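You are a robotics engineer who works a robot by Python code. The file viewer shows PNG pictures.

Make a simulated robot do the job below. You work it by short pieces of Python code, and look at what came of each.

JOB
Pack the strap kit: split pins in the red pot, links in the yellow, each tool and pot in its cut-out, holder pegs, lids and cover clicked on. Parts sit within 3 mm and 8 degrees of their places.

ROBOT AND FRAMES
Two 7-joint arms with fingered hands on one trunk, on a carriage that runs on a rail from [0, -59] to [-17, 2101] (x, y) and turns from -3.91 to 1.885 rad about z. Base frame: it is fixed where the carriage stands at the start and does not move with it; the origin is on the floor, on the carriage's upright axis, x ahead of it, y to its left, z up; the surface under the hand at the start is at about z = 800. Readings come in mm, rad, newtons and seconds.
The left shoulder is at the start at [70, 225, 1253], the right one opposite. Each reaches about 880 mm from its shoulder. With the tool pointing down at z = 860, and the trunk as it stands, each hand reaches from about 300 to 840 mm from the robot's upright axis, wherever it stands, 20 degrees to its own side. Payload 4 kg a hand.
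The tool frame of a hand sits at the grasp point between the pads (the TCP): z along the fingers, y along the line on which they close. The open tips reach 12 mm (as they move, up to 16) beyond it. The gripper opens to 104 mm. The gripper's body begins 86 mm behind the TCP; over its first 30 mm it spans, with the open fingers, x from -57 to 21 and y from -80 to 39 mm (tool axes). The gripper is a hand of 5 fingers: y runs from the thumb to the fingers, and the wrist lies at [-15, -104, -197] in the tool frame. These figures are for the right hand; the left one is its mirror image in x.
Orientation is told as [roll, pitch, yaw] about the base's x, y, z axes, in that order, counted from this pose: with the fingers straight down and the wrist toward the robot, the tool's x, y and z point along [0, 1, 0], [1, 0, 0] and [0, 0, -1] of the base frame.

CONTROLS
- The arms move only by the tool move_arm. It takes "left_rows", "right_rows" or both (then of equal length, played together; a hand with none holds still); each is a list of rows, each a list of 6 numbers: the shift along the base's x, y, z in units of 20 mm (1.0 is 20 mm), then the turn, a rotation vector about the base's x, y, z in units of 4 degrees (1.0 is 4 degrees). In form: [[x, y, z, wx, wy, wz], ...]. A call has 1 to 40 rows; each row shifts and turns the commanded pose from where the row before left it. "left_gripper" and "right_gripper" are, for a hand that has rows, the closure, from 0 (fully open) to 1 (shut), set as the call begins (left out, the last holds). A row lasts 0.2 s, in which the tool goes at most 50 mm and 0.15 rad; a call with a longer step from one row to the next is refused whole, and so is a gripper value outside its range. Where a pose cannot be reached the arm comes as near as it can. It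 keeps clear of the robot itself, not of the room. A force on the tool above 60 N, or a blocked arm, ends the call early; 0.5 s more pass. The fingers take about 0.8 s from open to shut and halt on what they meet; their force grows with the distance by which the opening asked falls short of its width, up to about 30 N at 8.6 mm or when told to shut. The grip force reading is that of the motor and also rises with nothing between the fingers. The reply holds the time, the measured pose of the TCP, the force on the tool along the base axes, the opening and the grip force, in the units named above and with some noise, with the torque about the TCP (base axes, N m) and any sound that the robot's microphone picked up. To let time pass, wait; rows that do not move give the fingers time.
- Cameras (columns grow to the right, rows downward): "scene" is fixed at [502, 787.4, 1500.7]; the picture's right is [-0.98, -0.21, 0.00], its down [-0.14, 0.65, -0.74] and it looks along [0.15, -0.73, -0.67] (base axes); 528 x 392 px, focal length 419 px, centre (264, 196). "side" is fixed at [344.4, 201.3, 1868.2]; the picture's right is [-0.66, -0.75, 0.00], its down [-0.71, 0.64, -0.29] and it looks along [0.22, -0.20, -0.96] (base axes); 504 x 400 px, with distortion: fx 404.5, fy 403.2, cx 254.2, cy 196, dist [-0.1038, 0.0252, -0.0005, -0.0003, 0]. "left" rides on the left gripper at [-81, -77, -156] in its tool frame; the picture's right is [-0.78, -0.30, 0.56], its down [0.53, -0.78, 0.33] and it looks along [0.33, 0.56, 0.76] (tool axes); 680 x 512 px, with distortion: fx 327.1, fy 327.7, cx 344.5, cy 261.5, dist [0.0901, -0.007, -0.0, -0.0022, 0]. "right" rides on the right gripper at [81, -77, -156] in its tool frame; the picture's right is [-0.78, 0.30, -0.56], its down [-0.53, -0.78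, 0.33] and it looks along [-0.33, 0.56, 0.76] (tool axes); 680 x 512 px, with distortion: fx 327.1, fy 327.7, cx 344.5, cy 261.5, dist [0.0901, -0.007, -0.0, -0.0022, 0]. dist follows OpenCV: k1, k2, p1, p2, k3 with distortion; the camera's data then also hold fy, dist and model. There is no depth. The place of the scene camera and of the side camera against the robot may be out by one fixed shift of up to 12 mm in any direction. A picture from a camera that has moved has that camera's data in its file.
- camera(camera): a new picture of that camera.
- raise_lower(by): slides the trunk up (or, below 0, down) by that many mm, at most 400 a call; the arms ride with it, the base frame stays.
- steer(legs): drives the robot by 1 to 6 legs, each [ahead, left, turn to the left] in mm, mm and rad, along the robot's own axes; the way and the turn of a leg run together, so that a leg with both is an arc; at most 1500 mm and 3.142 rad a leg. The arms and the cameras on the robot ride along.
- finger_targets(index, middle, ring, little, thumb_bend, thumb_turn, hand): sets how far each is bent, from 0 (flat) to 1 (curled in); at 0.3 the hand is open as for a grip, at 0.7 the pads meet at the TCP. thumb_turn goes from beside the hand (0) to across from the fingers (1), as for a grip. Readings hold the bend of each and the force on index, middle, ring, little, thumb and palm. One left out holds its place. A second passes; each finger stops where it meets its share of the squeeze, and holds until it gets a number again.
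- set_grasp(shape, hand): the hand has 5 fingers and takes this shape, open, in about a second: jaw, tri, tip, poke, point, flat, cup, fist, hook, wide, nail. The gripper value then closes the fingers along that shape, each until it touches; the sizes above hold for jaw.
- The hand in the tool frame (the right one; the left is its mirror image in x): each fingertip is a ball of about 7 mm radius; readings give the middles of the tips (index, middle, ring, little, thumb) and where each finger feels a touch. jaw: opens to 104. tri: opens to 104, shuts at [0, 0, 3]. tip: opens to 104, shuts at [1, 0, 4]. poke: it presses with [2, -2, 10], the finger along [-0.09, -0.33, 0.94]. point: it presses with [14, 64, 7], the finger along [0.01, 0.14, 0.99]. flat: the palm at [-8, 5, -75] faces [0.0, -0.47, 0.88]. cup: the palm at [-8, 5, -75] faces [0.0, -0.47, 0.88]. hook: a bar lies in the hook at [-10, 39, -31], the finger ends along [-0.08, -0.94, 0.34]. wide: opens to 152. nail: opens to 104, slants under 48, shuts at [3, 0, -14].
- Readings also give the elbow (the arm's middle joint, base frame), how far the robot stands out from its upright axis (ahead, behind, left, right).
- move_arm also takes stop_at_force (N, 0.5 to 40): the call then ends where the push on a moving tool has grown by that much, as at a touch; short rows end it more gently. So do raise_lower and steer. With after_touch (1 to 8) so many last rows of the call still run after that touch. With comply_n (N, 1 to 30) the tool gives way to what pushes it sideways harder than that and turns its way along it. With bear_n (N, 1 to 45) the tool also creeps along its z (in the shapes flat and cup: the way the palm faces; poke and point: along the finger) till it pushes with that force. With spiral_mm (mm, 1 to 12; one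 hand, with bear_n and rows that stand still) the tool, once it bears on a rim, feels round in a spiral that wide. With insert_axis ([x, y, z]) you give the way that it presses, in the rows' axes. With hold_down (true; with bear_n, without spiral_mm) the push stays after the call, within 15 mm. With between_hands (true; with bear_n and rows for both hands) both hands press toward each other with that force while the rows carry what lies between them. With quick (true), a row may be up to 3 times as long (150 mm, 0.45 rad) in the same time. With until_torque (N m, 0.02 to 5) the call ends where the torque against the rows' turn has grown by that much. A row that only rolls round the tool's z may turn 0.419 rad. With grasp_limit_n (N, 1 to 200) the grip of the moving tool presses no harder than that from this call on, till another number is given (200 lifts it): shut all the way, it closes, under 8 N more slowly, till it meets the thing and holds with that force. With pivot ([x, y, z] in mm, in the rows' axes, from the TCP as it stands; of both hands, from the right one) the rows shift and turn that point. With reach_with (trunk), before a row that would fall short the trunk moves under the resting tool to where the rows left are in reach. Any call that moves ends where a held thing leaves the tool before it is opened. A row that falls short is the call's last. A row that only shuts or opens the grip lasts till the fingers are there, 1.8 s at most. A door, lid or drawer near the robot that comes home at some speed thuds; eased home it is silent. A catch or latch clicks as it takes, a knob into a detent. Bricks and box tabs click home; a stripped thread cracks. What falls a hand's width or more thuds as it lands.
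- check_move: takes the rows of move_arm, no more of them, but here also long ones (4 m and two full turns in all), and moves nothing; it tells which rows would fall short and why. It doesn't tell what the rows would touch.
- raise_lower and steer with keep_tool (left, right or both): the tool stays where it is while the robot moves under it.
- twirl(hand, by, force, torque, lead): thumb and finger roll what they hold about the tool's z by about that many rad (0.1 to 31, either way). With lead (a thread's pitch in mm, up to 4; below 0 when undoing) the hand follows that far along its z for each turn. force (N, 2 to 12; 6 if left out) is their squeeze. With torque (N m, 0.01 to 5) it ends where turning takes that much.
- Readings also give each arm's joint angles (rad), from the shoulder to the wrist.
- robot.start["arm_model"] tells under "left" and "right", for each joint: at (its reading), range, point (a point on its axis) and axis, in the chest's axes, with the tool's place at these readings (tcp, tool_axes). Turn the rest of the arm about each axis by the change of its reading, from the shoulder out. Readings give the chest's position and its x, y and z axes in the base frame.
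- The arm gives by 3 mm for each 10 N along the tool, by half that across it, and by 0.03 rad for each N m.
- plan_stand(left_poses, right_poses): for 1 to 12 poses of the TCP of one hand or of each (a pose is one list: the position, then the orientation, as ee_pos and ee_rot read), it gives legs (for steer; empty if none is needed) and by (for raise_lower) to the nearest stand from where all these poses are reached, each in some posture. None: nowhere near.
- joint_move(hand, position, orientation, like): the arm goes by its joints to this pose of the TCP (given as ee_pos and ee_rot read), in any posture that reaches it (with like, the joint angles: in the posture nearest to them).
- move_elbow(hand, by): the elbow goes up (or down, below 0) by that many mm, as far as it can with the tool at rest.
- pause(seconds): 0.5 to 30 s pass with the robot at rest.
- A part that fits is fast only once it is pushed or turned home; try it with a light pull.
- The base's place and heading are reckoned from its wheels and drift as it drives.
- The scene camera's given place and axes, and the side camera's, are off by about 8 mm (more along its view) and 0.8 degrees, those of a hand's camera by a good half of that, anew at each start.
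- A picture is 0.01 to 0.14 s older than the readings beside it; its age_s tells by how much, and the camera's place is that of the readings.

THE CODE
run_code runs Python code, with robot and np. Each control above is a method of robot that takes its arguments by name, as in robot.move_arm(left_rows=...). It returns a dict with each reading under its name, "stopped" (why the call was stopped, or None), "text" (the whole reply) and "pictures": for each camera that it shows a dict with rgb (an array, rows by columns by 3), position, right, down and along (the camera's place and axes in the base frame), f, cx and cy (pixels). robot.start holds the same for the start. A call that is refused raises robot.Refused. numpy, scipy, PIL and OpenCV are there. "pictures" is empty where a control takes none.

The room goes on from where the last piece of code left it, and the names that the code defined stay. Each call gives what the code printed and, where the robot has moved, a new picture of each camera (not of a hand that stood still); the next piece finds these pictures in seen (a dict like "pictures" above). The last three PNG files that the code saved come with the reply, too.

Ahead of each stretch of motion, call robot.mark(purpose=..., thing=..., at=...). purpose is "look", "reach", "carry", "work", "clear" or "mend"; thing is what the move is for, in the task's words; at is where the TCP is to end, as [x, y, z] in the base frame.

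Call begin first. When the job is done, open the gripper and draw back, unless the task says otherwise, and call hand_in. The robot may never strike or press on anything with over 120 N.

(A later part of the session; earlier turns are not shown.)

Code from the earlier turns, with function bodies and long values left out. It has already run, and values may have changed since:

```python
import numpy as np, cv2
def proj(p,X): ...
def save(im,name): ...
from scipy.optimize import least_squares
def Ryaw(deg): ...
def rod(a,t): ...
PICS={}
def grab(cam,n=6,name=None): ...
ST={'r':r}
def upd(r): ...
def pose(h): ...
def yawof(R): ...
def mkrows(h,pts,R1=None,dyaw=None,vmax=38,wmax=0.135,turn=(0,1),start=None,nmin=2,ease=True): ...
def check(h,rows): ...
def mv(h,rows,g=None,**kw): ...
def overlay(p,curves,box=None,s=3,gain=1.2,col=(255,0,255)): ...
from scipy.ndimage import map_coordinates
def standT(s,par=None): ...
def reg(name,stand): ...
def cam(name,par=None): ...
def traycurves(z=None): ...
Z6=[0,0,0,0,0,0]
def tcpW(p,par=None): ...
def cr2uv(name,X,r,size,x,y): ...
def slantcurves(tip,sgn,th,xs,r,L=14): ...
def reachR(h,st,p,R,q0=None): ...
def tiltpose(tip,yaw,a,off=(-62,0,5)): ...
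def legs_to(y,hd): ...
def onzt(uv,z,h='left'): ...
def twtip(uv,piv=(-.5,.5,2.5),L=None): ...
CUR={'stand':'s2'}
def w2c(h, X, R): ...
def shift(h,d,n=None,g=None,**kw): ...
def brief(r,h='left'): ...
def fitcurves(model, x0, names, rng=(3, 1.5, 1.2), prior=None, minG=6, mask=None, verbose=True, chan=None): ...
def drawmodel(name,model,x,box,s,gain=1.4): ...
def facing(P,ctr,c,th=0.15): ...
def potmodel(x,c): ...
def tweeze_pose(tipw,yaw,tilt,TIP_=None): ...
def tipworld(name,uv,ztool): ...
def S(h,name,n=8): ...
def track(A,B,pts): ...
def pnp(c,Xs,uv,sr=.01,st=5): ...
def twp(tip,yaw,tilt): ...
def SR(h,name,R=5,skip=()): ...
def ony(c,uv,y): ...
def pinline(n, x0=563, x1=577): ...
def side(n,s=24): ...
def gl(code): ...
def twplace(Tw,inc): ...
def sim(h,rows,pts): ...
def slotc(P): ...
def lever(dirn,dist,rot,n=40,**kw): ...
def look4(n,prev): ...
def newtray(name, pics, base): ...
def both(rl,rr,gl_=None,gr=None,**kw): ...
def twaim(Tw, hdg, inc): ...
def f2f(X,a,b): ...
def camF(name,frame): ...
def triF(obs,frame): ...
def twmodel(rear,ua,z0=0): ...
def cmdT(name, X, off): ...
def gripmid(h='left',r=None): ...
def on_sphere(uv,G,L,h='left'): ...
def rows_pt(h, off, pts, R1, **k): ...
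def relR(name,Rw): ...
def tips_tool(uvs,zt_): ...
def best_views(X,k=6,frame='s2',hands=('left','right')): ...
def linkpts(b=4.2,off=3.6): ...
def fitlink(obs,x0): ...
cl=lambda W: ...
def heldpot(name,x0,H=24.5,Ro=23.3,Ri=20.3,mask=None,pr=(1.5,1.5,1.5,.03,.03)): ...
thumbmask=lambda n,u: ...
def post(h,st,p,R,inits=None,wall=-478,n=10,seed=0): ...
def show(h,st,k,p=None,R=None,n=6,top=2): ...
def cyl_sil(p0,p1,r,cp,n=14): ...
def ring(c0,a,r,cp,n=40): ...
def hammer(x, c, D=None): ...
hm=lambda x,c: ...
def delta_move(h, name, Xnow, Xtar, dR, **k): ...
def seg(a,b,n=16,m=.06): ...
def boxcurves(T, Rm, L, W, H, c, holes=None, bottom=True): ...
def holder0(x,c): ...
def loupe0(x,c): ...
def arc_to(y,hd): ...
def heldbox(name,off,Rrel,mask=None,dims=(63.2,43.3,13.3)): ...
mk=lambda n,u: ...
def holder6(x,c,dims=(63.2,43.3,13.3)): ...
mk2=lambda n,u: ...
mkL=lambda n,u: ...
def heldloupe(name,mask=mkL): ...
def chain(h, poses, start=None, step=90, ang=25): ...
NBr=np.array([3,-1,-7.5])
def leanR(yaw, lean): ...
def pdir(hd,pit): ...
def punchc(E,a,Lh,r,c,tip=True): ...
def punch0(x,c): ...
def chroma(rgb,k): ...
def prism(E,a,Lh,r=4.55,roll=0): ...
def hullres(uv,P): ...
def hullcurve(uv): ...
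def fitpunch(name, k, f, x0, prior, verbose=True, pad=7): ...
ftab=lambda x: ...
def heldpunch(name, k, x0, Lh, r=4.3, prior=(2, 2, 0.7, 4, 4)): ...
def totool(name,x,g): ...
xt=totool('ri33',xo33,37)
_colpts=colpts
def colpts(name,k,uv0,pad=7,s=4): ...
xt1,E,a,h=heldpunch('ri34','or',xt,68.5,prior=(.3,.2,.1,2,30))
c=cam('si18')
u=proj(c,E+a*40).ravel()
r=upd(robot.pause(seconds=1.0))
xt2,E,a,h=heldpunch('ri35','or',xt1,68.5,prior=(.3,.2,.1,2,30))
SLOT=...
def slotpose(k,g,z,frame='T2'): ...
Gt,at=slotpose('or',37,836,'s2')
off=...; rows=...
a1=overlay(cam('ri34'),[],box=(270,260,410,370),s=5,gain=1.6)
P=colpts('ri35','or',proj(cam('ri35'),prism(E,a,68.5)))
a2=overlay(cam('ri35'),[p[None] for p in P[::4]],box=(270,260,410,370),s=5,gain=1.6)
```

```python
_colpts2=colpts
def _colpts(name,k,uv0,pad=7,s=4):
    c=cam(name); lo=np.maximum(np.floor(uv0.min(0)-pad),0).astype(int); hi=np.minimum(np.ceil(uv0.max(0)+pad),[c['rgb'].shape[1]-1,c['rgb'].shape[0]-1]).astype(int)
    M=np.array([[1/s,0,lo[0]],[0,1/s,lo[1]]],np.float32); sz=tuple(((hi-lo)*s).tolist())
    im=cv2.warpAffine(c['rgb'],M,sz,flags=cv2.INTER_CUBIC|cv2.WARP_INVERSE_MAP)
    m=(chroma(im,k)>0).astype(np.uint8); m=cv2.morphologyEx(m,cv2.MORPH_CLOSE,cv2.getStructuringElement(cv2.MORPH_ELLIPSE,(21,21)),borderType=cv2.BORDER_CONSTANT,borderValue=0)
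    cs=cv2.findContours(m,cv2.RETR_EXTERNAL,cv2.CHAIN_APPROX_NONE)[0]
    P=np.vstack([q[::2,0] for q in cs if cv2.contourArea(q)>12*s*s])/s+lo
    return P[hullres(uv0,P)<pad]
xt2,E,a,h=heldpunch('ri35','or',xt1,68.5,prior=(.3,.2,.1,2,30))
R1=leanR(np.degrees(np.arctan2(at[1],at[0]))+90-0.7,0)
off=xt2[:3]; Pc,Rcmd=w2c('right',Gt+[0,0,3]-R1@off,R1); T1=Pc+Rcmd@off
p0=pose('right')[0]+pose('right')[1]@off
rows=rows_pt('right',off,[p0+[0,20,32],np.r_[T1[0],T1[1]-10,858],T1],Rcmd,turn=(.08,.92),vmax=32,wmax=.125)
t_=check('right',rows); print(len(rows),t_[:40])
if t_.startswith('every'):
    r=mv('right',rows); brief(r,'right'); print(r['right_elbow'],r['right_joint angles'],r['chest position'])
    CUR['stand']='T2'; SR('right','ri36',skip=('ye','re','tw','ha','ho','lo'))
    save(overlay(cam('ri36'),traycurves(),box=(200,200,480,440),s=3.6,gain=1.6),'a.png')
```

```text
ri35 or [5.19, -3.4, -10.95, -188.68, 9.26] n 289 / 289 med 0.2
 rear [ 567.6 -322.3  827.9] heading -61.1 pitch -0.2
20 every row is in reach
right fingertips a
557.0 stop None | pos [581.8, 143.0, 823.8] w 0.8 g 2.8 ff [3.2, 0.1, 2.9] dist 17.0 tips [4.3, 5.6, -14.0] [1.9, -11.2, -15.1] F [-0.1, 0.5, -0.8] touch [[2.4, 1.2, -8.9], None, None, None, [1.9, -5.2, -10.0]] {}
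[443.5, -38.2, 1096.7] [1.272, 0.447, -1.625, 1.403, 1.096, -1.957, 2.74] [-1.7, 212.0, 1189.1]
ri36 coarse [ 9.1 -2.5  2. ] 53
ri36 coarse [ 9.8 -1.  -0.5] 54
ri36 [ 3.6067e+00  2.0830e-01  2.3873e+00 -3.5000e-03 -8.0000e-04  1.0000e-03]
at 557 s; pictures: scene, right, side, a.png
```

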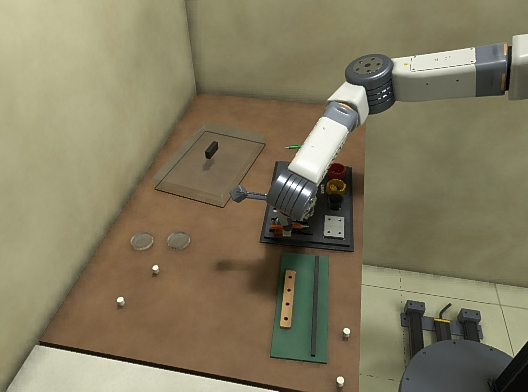

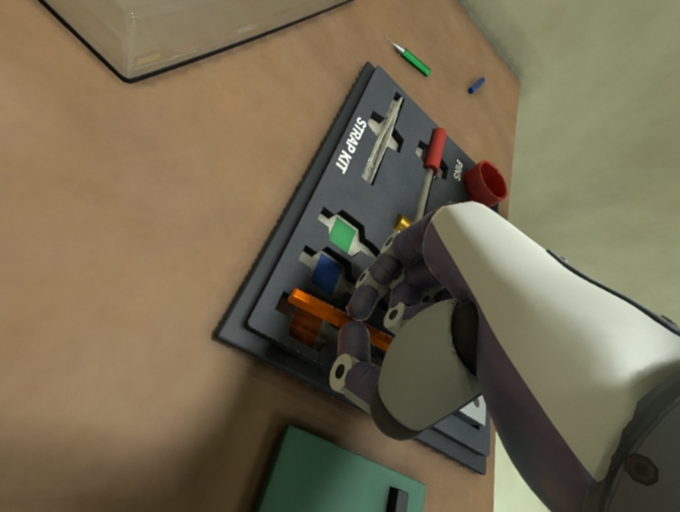

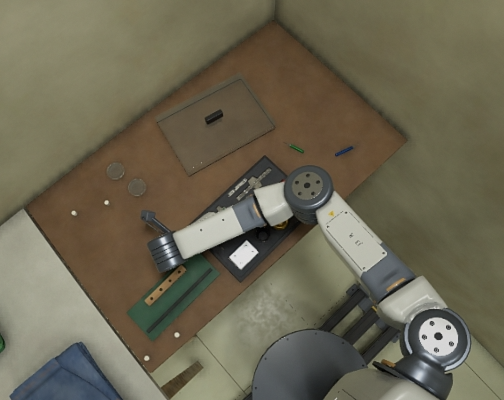

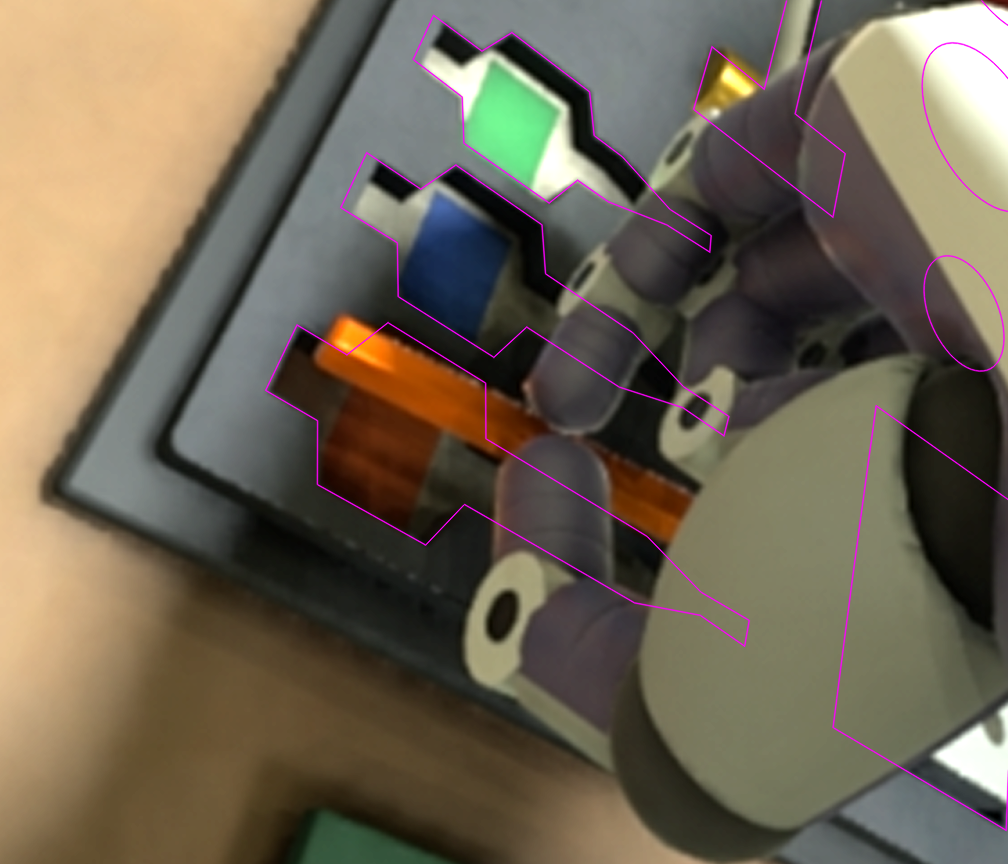

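```python
grab('scene',16,'sc19'); reg('sc19','s2'); c=camF('sc19','T2')
t,R=tcpW(PICS['ri36'])
def axisof(name,x):
    t,R=tcpW(PICS[name]); hd,pt=np.radians(x[3:5]); a=R@np.array([np.cos(hd)*np.cos(pt),np.sin(hd)*np.cos(pt),np.sin(pt)]); return t+R@x[:3]-a*x[5],a
E1,a1=axisof('ri36',xt1); E2,a2=axisof('ri36',xt2)
print(E1,a1,E2,a2)
u=proj(c,E1+a1*45).ravel(); box=(u[0]-32,u[1]-18,u[0]+32,u[1]+18)
i1=overlay(c,[],box=box,s=15,gain=1.5); i2=overlay(c,[np.array([E1,E1+a1*94]),np.array([E2,E2+a2*94])]+traycurves(),box=box,s=15,gain=1.5)
save(np.vstack([i1,i2]),'a.png')
```

```text
[634.00096154 145.58809906 834.56368975] [-0.99299026 -0.03727137  0.11216591] [636.16618275 151.08003005 844.37914333] [-0.9724149  -0.17524147 -0.15394701]
at 557 s; pictures: a.png
```

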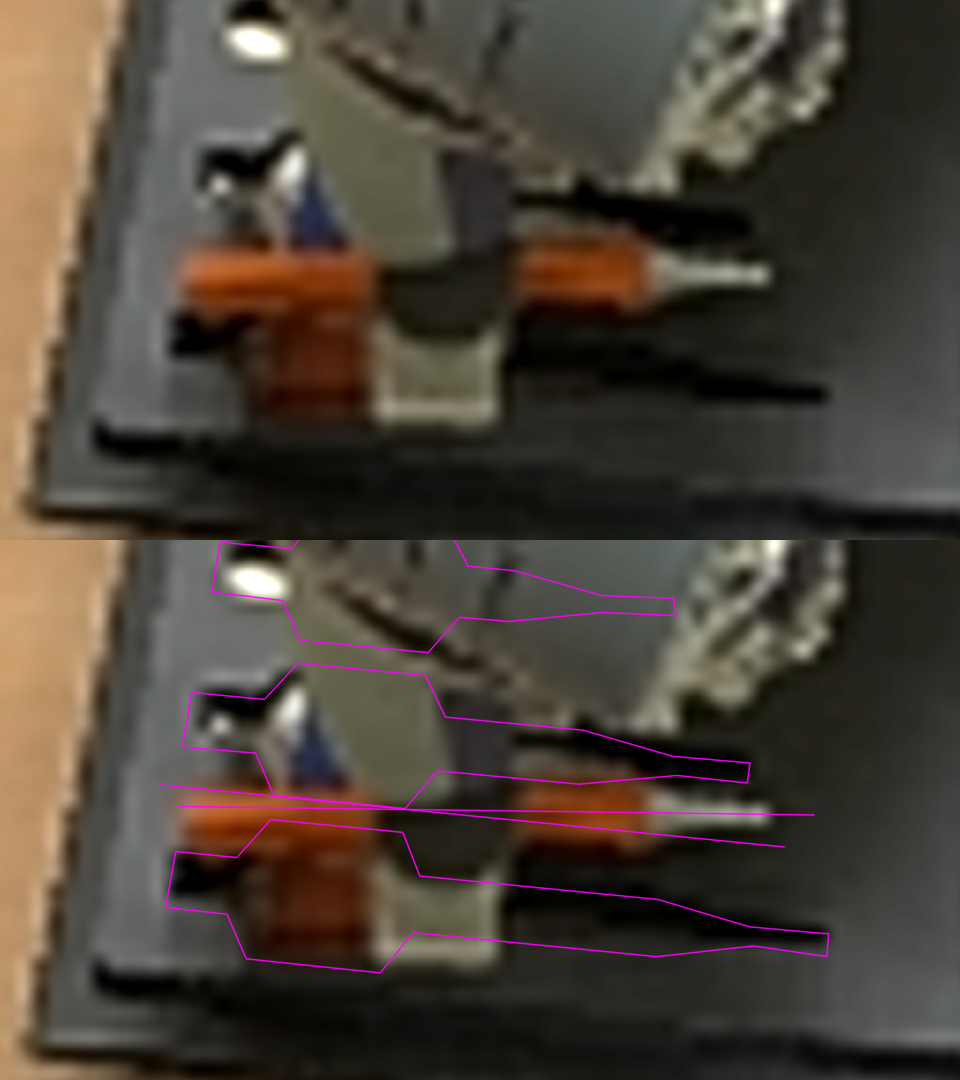

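```python
def sceneline(name,k,E,a,ss,half=3.2):
    # centre of the coloured handle across the axis at stations ss
    c=camF(name,'T2'); out=[]
    for s_ in ss:
        u=proj(c,E+a*s_).ravel(); d=proj(c,E+a*(s_+1)).ravel()-u; n=np.array([-d[1],d[0]])/np.linalg.norm(d); ts=np.arange(-half,half+.01,.1); U_=u+ts[:,None]*n
        I=np.stack([map_coordinates(c['rgb'][...,j].astype(float),[U_[:,1],U_[:,0]],order=3) for j in range(3)],1)
        w={'or':I[:,0]-I[:,2],'bl':I[:,2]-I[:,0],'gr':I[:,1]-I[:,0],'w':I.mean(1)}[k]; w=np.clip(w-.5*w.max(),0,None); out.append(u+n*(w*ts).sum()/w.sum())
    return np.array(out)
Us=np.vstack([sceneline('sc19','or',E1,a1,[3,6,9]),sceneline('sc19','or',E1,a1,[54,58,62,66]),sceneline('sc19','w',E1,a1,[74,78,82],2)]); print(Us.round(2).tolist())
def jointpunch(name,sname,k,x0,Lh,Us,r=4.3,prior=(1.5,.7,.7,5,10),cut=None):
    c=cam(name); cs=camF(sname,'T2'); g=x0[5]
    f=lambda x:(*axisof(name,np.r_[x[:5],g]),Lh,r)
    P=colpts(name,k,proj(c,prism(*f(x0))),4); P=P[cut(P)] if cut else P; x=np.r_[x0[:5],0]
    def res(x):
        E,a,_,_=f(x); u0=proj(cs,E).ravel(); u1=proj(cs,E+a*80).ravel(); n=np.array([u0[1]-u1[1],u1[0]-u0[0]]); n/=np.linalg.norm(n)
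        return np.r_[hullres(proj(c,prism(E,a,Lh,r)),P)*.25,((Us-u0)@n-x[5])*2,(x[:5]-x0[:5])/prior*.5,x[5]/.6*.5]
    for fs in (1,.3,.15): x=least_squares(res,x,loss='cauchy',f_scale=fs).x
    E,a,_,_=f(x); print(x.round(2),'rear',E.round(1),'grip',(E+a*g).round(1),'heading',(np.degrees(np.arctan2(a[1],a[0]))%360).round(1),'pitch',np.degrees(np.arcsin(a[2])).round(1))
    return np.r_[x[:5],g],E,a,hullcurve(proj(c,prism(*f(x)))),P
xt3,E,a,h,P=jointpunch('ri36','sc19','or',np.r_[2.3,-3,-10.5,-180,-9,37],68.5,Us,cut=lambda P:~((P[:,0]>296)&(P[:,0]<330)&(P[:,1]>301+(P[:,0]-288)*.47-2)))
save(overlay(cam('ri36'),[h]+[p[None] for p in P[::5]],box=(270,260,410,370),s=7,gain=1.6),'a.png')
print(slotpose('or',37,821.5))
```

```text
[[270.62, 226.25], [271.95, 226.3], [273.28, 226.15], [293.43, 225.72], [295.23, 225.79], [297.04, 225.87], [298.86, 225.9], [302.49, 225.75], [304.32, 225.88], [306.14, 225.92]]
[ 2.3700e+00 -3.7100e+00 -1.0460e+01 -1.7957e+02 -9.2200e+00  2.0000e-02] rear [633.8 145.5 832.1] grip [597.4 144.8 838.2] heading 181.0 pitch 9.6
(array([596.72066337, 143.83388372, 821.5       ]), array([-0.99946744, -0.03263186,  0.        ]))
at 557 s; pictures: a.png
```

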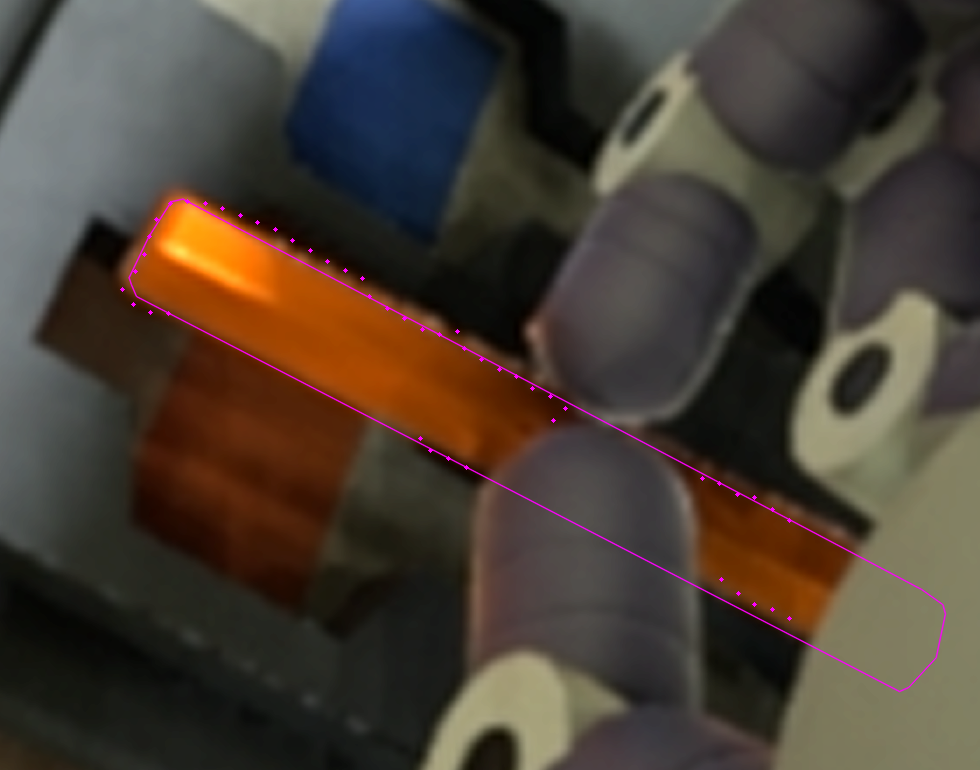

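```python
Gn=E+a*37; Gt,at=slotpose('or',37.4,826.5)
dR=rod(np.array([0,0,1.]),np.radians(0.9))@rod(np.cross([0,0,1.],at),np.radians(5))
print((dR@a).round(3))
off,T1,R1=delta_move('right','ri36',Gn,Gt,dR)
rows=rows_pt('right',off,[T1],R1,vmax=5,wmax=.03,turn=(0,.8)); t_=check('right',rows); print(len(rows),t_[:200])
if t_.startswith('every'):
    r=mv('right',rows,stop_at_force=2); brief(r,'right'); print(r['right_joint angles'])
    SR('right','ri37',skip=('ye','re','tw','ha','ho','lo')); grab('scene',16,'sc20'); reg('sc20','s2')
    E1,a1=axisof('ri37',xt3)
    Us=np.vstack([sceneline('sc20','or',E1,a1,[3,6,8]),sceneline('sc20','or',E1,a1,[56,59,62,66]),sceneline('sc20','w',E1,a1,[74,78,82],2)])
    cutO=lambda P:~((P[:,0]>296)&(P[:,0]<336)&(P[:,1]>301+(P[:,0]-288)*.47-2))
    xt4,E,a,h,P=jointpunch('ri37','sc20','or',xt3,68.5,Us,cut=cutO,prior=(.5,.5,.5,3,6))
    save(overlay(cam('ri37'),[h]+traycurves(),box=(260,250,420,380),s=6,gain=1.8),'a.png')
    c=camF('sc20','T2'); u=proj(c,E+a*45).ravel(); box=(u[0]-32,u[1]-18,u[0]+32,u[1]+18); save(overlay(c,[np.array([E,E+a*94])]+traycurves(),box=box,s=15,gain=1.7),'b.png')
```

```text
[-0.996 -0.034  0.08 ]
5 every row is in reach
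right fingertips at the last pose, as now bent (base frame): [[586.0, 137.0, 826.0], [570.0, 145.0, 866.0], [553.0, 147.0, 872.0], [540.0, 147.0, 877.0], [583.0, 154.0, 827.0]]
558.3 stop None | pos [583.1, 142.1, 813.4] w 1.2 g 2.9 ff [3.1, 0.0, 2.9] dist 17.0 tips [4.3, 5.6, -14.0] [1.9, -11.2, -15.1] F [0.7, -0.2, -0.3] touch [[0.8, 0.9, -9.5], None, None, None, [2.0, -5.8, -10.4]] {}
[1.25, 0.466, -1.642, 1.463, 1.023, -1.922, 2.813]
ri37 coarse [11.4 -2.   2. ] 53
ri37 coarse [10.6  0.5  0.5] 54
ri37 [ 3.2230e+00  1.9590e-01  2.3558e+00 -2.5000e-03 -3.0000e-04 -2.0000e-04]
[ 2.0600e+00 -3.6500e+00 -1.0510e+01 -1.8129e+02 -8.0200e+00 -1.2000e-01] rear [633.5 145.9 826.2] grip [596.6 143.8 828.4] heading 183.2 pitch 3.3
at 558 s; pictures: scene, right, side, a.png, b.png
```

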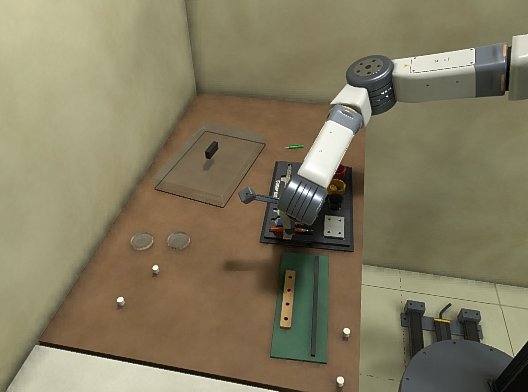

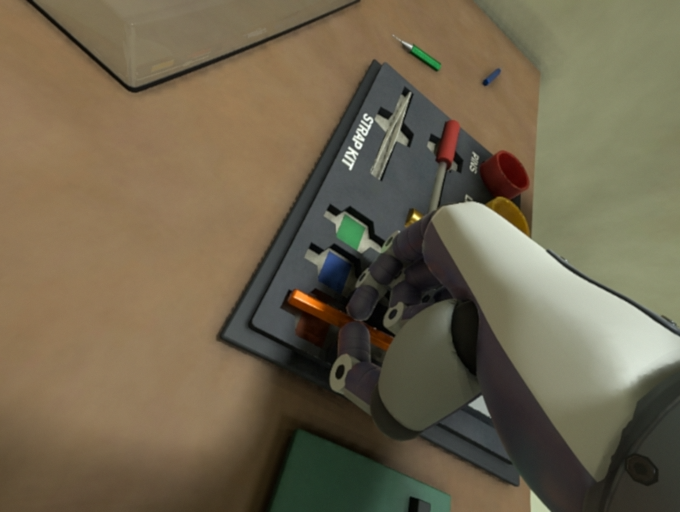

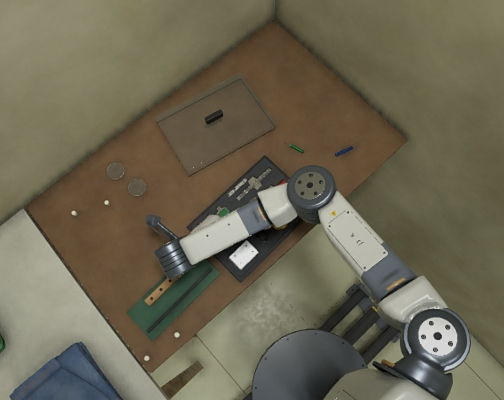

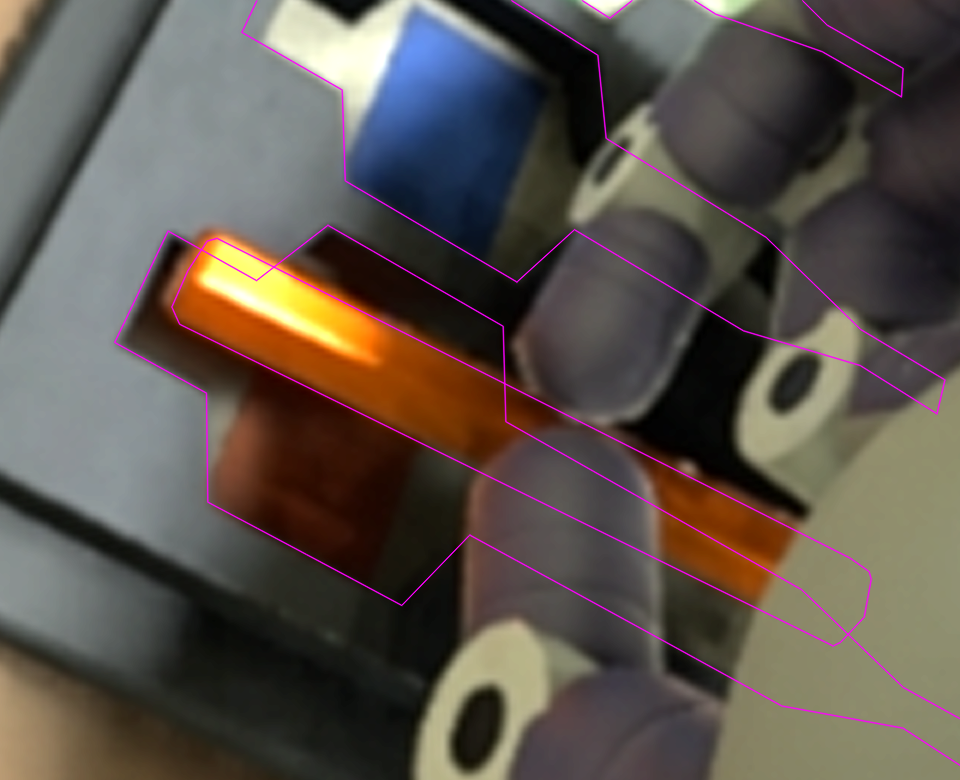

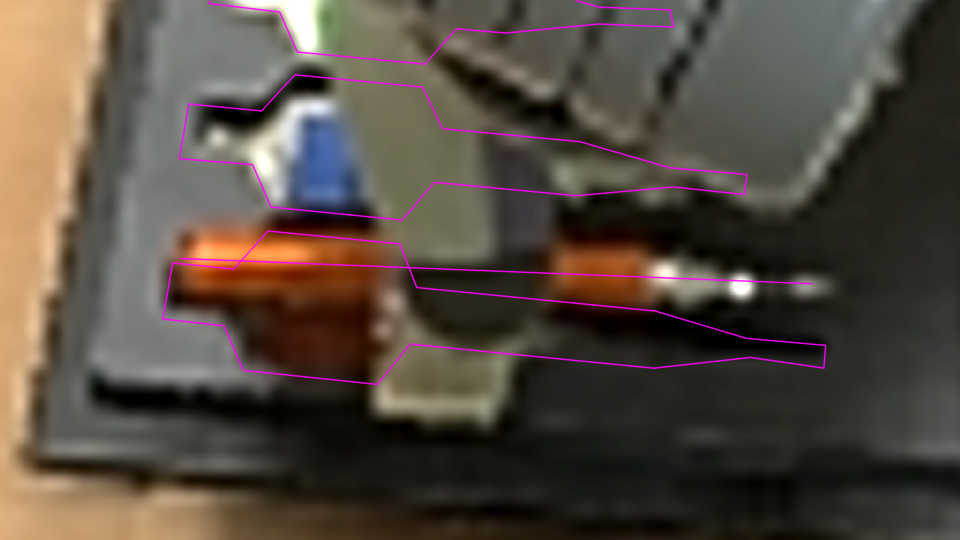

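```python
Gn=E+a*37; Gt,at=slotpose('or',37.2,819.5)
off,T1,R1=delta_move('right','ri37',Gn,Gt,rod(np.array([0,0,1.]),np.radians(-0.6)))
rows=rows_pt('right',off,[T1],R1,vmax=3,turn=(0,.4))
r=mv('right',rows,stop_at_force=1.5); brief(r,'right')
SR('right','ri38',skip=('ye','re','tw','ha','ho','lo')); grab('scene',16,'sc21'); reg('sc21','s2')
E1,a1=axisof('ri38',xt4)
Us=np.vstack([sceneline('sc21','or',E1,a1,[3,6,8]),sceneline('sc21','or',E1,a1,[58,60,63,66]),sceneline('sc21','w',E1,a1,[74,78,82],2)])
xt5,E,a,h,P=jointpunch('ri38','sc21','or',xt4,68.5,Us,cut=cutO,prior=(.5,.5,.5,3,6))
save(overlay(cam('ri38'),traycurves(),box=(260,250,420,380),s=6,gain=1.8),'a.png')
c=camF('sc21','T2'); u=proj(c,E+a*45).ravel(); box=(u[0]-32,u[1]-18,u[0]+32,u[1]+18); save(overlay(c,traycurves(),box=box,s=15,gain=1.7),'b.png')
```

```text
559.6 stop stopped in row 4 (right hand): the force on the tool changed by as much as was asked; the commanded pose now lies on the row's line, as far along as the tool got | pos [583.7, 143.1, 808.7] w 2.0 g 2.9 ff [3.2, 0.0, 3.7] dist 17.0 tips [4.3, 5.6, -14.0] [1.9, -11.2, -15.1] F [0.4, 0.9, 0.5] touch [[0.3, 0.7, -8.8], None, None, None, [1.7, -6.4, -9.8]] {}
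ri38 coarse [ 9.4 -1.   1.5] 52
ri38 coarse [10.6  1.  -0.5] 54
ri38 [ 2.3593e+00  8.4220e-01  2.7095e+00 -2.0000e-03  1.0000e-03 -2.0000e-04]
[ 2.1000e+00 -3.4700e+00 -1.0520e+01 -1.7996e+02 -9.5400e+00  3.0000e-02] rear [633.9 146.2 822.1] grip [597.1 145.3 825.3] heading 181.4 pitch 4.9
at 560 s; pictures: scene, right, side, a.png, b.png
```

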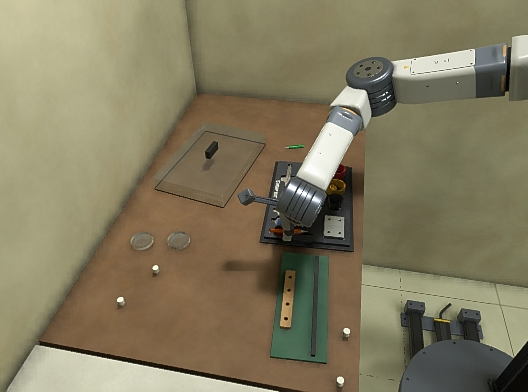

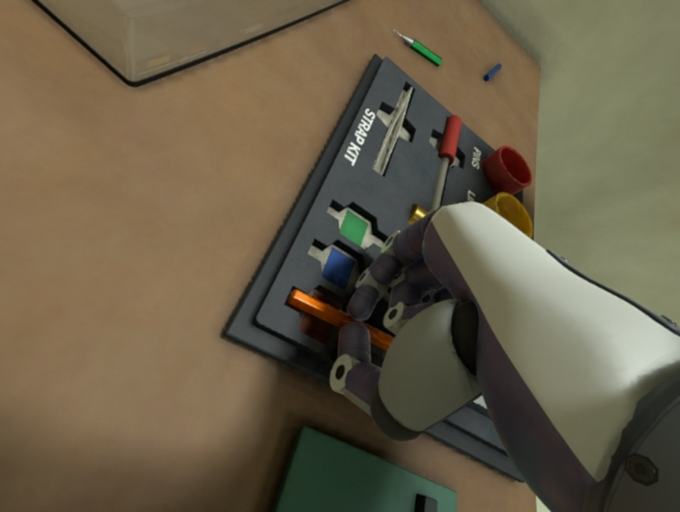

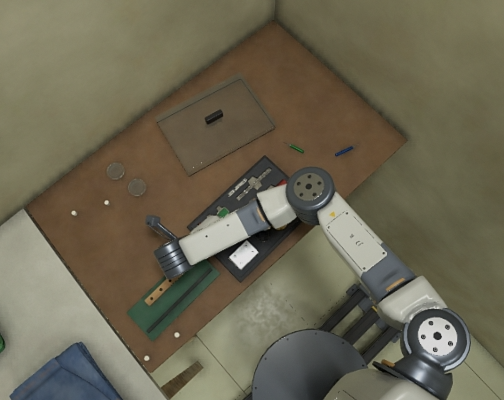

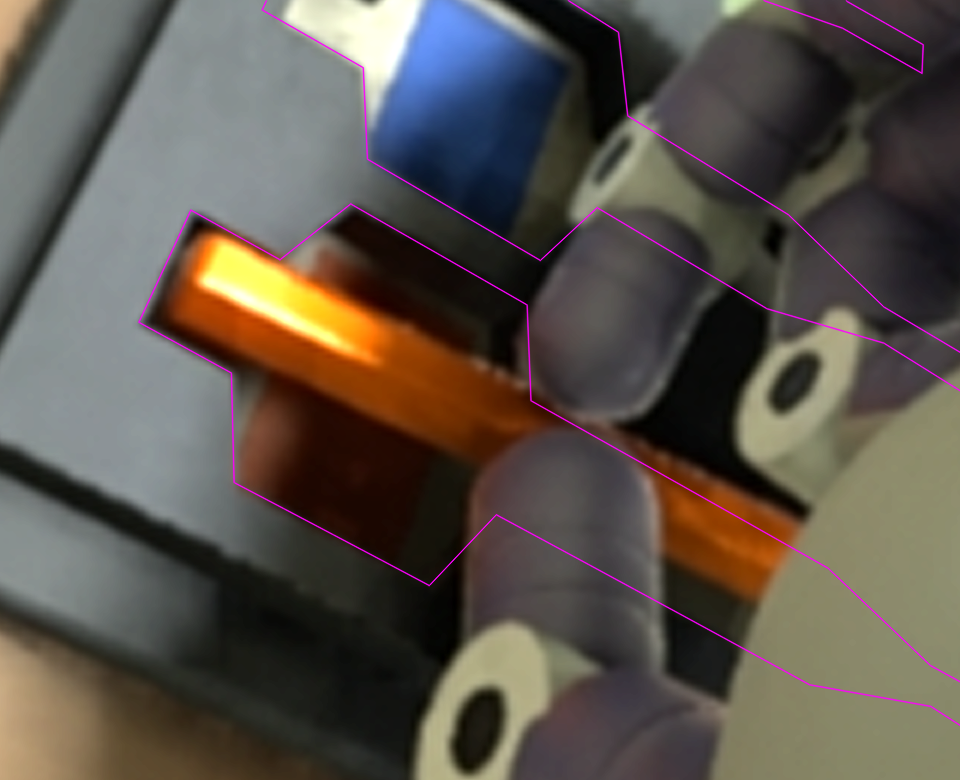

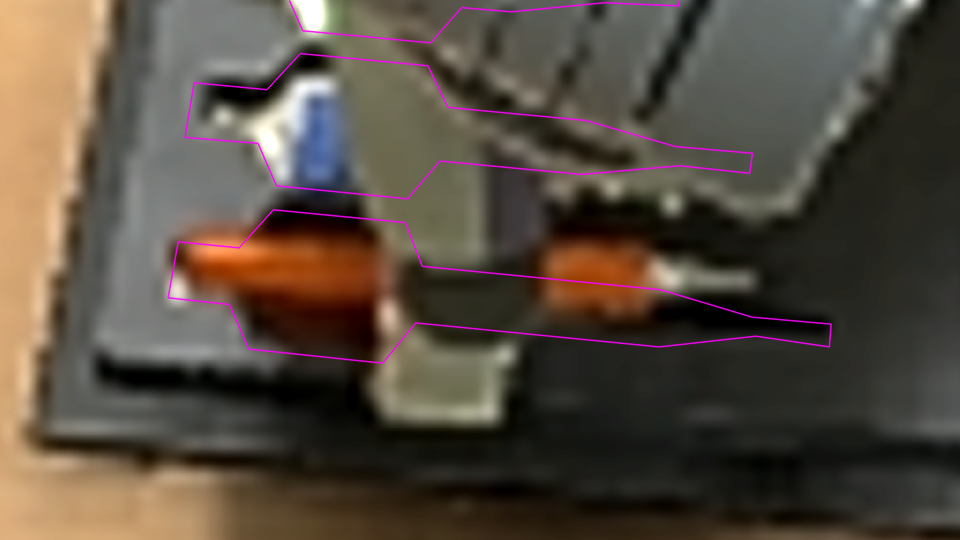

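```python
robot.mark(purpose='clear',thing='orange punch',at=[583,143,830])
r=mv('right',[[0,0,.5/20,0,0,0],Z6,Z6],1-15/104); brief(r,'right')
SR('right','ri39',skip=('ye','re','tw','ha','ho','lo')); grab('scene',16,'sc22'); reg('sc22','s2')
def seatedcurve(name,k,c=None):
    G,a=slotpose(k,0,813.9); c=c or cam(name); return hullcurve(proj(c,prism(G,a,SLOT[k][2],4.3)))
save(overlay(cam('ri39'),[seatedcurve('ri39','or')],box=(260,250,420,380),s=6,gain=1.8),'a.png')
c=camF('sc22','T2'); u=proj(c,E+a*45).ravel(); box=(u[0]-32,u[1]-18,u[0]+32,u[1]+18); save(overlay(c,traycurves(),box=box,s=15,gain=1.7),'b.png')
```

```text
561.3 stop None | pos [582.4, 142.8, 808.8] w 15.4 g 0.0 ff [0.1, 0.0, 0.0] dist 31.2 tips [2.7, 15.3, -13.8] [3.1, -15.9, -15.2] F [0.16, 0.05, 0.02] touch None {}
ri39 coarse [12.2 -2.   1.5] 57
ri39 coarse [13.7 -0.5  0. ] 57
ri39 [ 3.1649e+00  4.6160e-01  3.2238e+00 -1.9000e-03  1.3000e-03  2.1000e-03]
at 561 s; pictures: scene, right, side, a.png, b.png
```

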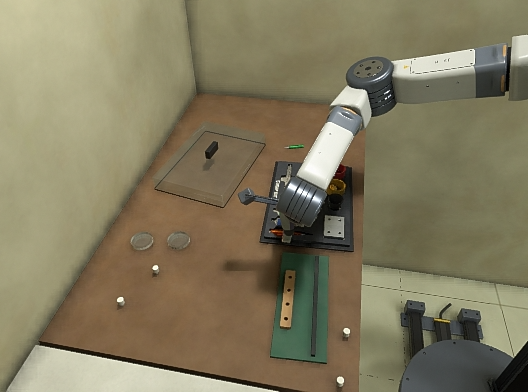

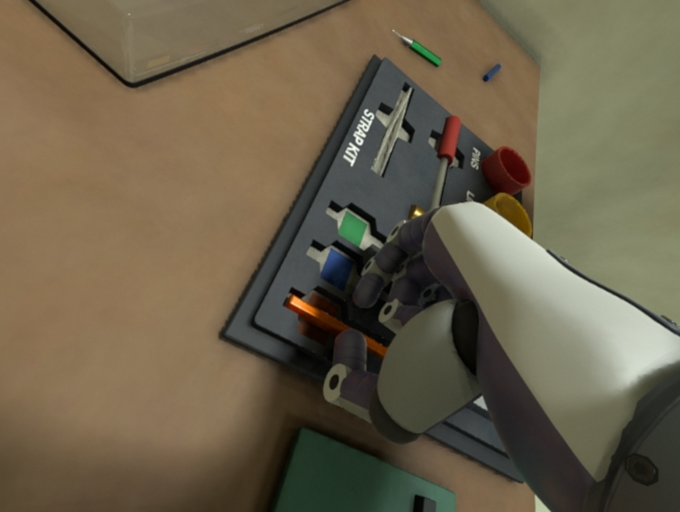

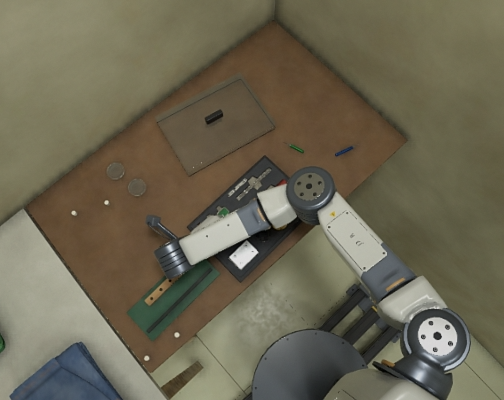

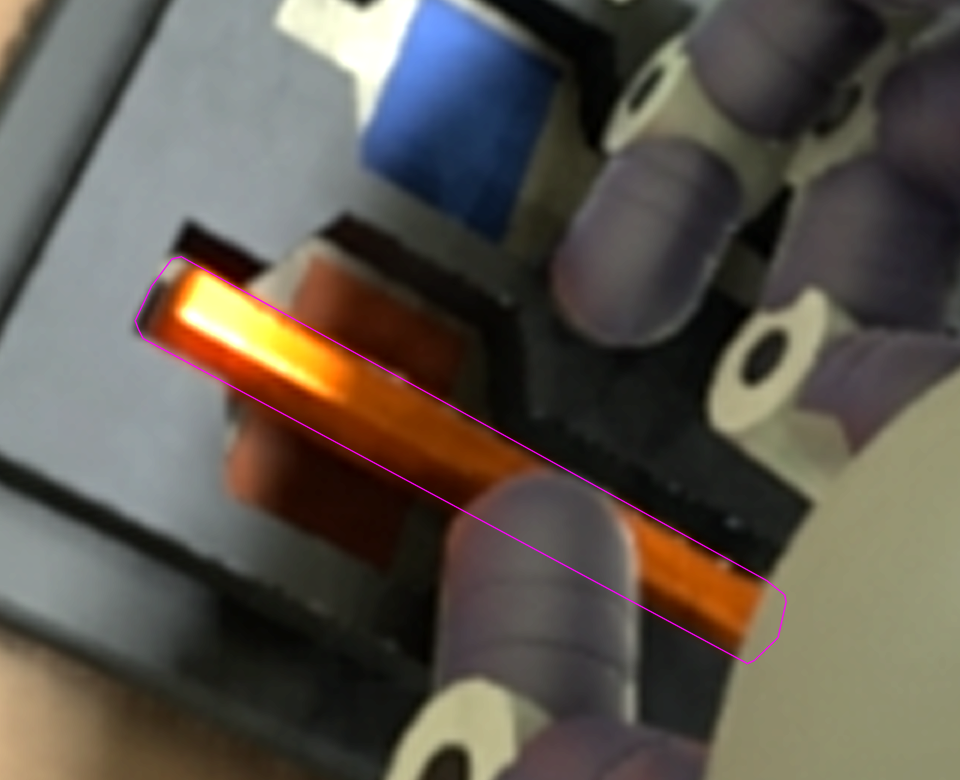

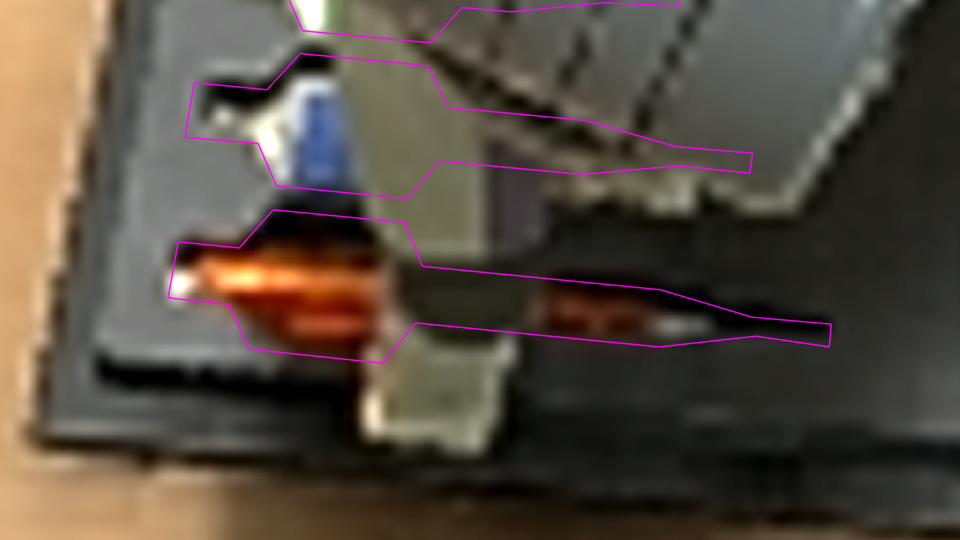

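```python
CUR['stand']='s2'
x=np.r_[527.3,-266.3,-105.2,55.5,4.3]; a=pdir(x[2],0); Gb=np.r_[x[:2],802.5]+a*28.3
R1=Ryaw(x[2]+90); Pc,Rcmd=w2c('right',Gb-R1@NBr,R1); print(Pc)
robot.mark(purpose='reach',thing='blue punch',at=[float(v) for v in Pc])
p0=pose('right')[0]
rows=mkrows('right',[p0+[0,0,42],np.r_[Pc[0]+8,Pc[1]+10,850],Pc+[0,0,13]],Rcmd,turn=(.08,.92)); t_=check('right',rows); print(len(rows),t_[:40])
if t_.startswith('every'):
    r=mv('right',rows,1-18/104); brief(r,'right'); print(r['right_elbow'],r['right_joint angles'])
    S('right','ri40')
    x,h=fitpunch('ri40','bl',ftab,x,[3,3,3,.3,.2]); xb40=x
    t,R=tcpW(PICS['ri40']); m=gripmid('right'); M=t+R@np.r_[m[:2],-7.5]; a=pdir(x[2],0); d=M-np.r_[x[:2],802.5]; print('mid',m,'along',d@a,'across',d@np.cross([0,0,1],a),'h',d[2],'yaw',yawof(R))
    save(overlay(cam('ri40'),[h,M[None]],box=(240,230,440,390),s=5,gain=1.6),'a.png')
```

```text
[ 516.95441193 -300.50908891  793.05136423]
15 every row is in reach
right fingertips a
564.8 stop None | pos [517.1, -302.9, 807.9] w 17.2 g 0.0 ff [0.1, 0.0, 0.0] dist 32.0 tips [2.5, 16.1, -14.5] [3.1, -15.9, -15.2] F [0.5, 0.7, -0.5] touch None {}
[161.3, -328.5, 1195.6] [1.265, 1.761, -1.908, 1.735, 0.805, -0.456, 1.073]
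ri40 bl [527.09, -266.9, -105.41, 53.45, 4.0] n 277 / 331 med 0.07
mid [  2.8    0.1  -14.85] along 28.646795135847594 across 2.389343546402317 h 13.822227151032394 yaw -15.15676965209663
at 565 s; pictures: scene, right, side, a.png
```

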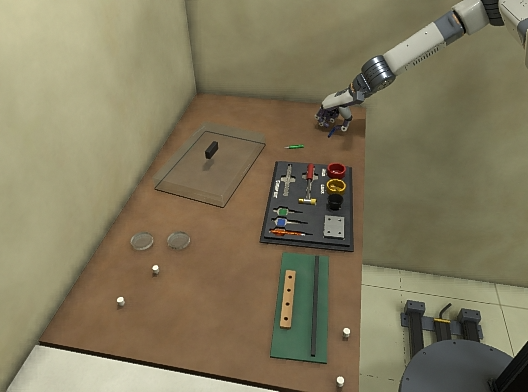

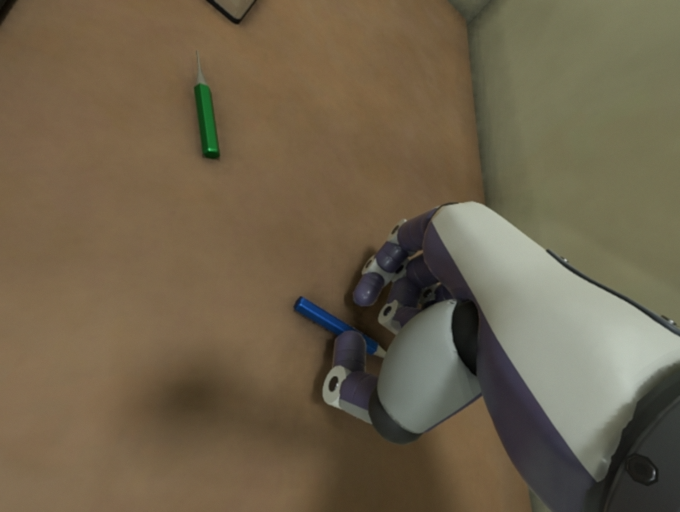

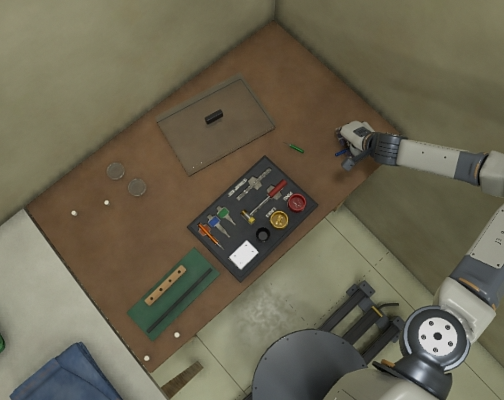

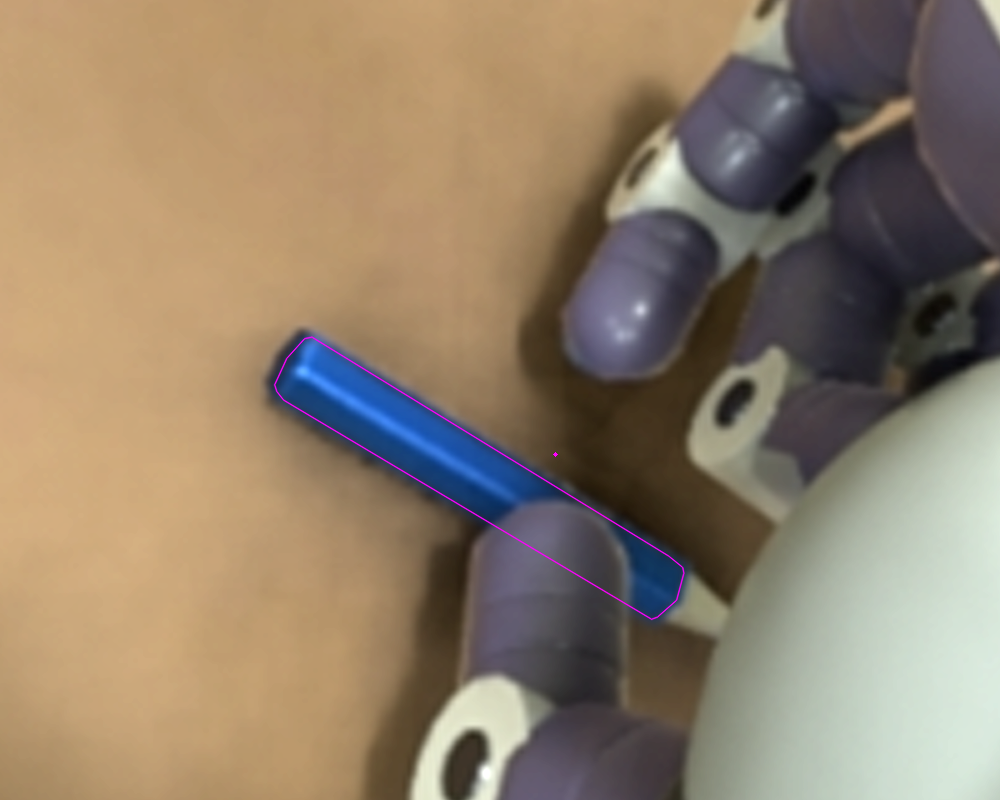

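```python
n=np.cross([0,0,1],a); dv=-a*1.0-n*2.0
rows=[list(np.r_[(dv*.7+[0,0,-4])/20,0,0,0]),list(np.r_[(dv*.3+[0,0,-5])/20,0,0,0])]
r=mv('right',rows+[[0,0,-.15,0,0,0],Z6,Z6],bear_n=3); brief(r,'right')
r=mv('right',[Z6]*4,1.0,grasp_limit_n=6,bear_n=3); brief(r,'right')
S('right','ri41')
_chroma=chroma
def chroma(rgb,k):
    I=rgb.astype(np.float32); s=I.sum(2)+25; R_,G_,B_=I[...,0],I[...,1],I[...,2]
    if k=='or': return (R_-B_)/s-.38
    if k=='bl': return np.minimum((B_-R_)/s-.13,(G_-R_)/s-.03)
    if k=='gr': return (G_-R_)/s-.08
xb41,h=fitpunch('ri41','bl',ftab,np.r_[xb40[:3],55,4.3],[3,3,3,.3,.1])
xt=totool('ri41',xb41,28); print(xt.round(1))
save(overlay(cam('ri41'),[h],box=(240,230,440,390),s=5,gain=1.6),'a.png')
```

```text
566.1 stop None | pos [517.0, -299.6, 792.8] w 18.1 g 0.1 ff [3.2, 0.0, 0.6] dist 31.8 tips [3.2, 14.8, -13.6] [3.0, -17.0, -15.3] F [-0.38, -0.34, 3.3] touch [[5.8, 17.1, -7.2], None, None, None, [3.9, -16.8, -7.0]] {}
567.5 stop None | pos [516.5, -299.3, 792.9] w 5.9 g 5.7 ff [4.7, 0.0, 2.4] dist 18.9 tips [3.7, 7.7, -14.2] [2.8, -11.1, -16.3] F [1.12, -0.57, 3.19] touch [[5.1, 6.6, -10.0], None, None, None, [2.7, -5.6, -13.6]] {}
ri41 bl [524.85, -265.71, -102.88, 55.0, 4.27] n 213 / 213 med 0.1
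[  1.8  -2.2 -12.3 177.8  -0.2  28. ]
at 567 s; pictures: scene, right, side, a.png
```

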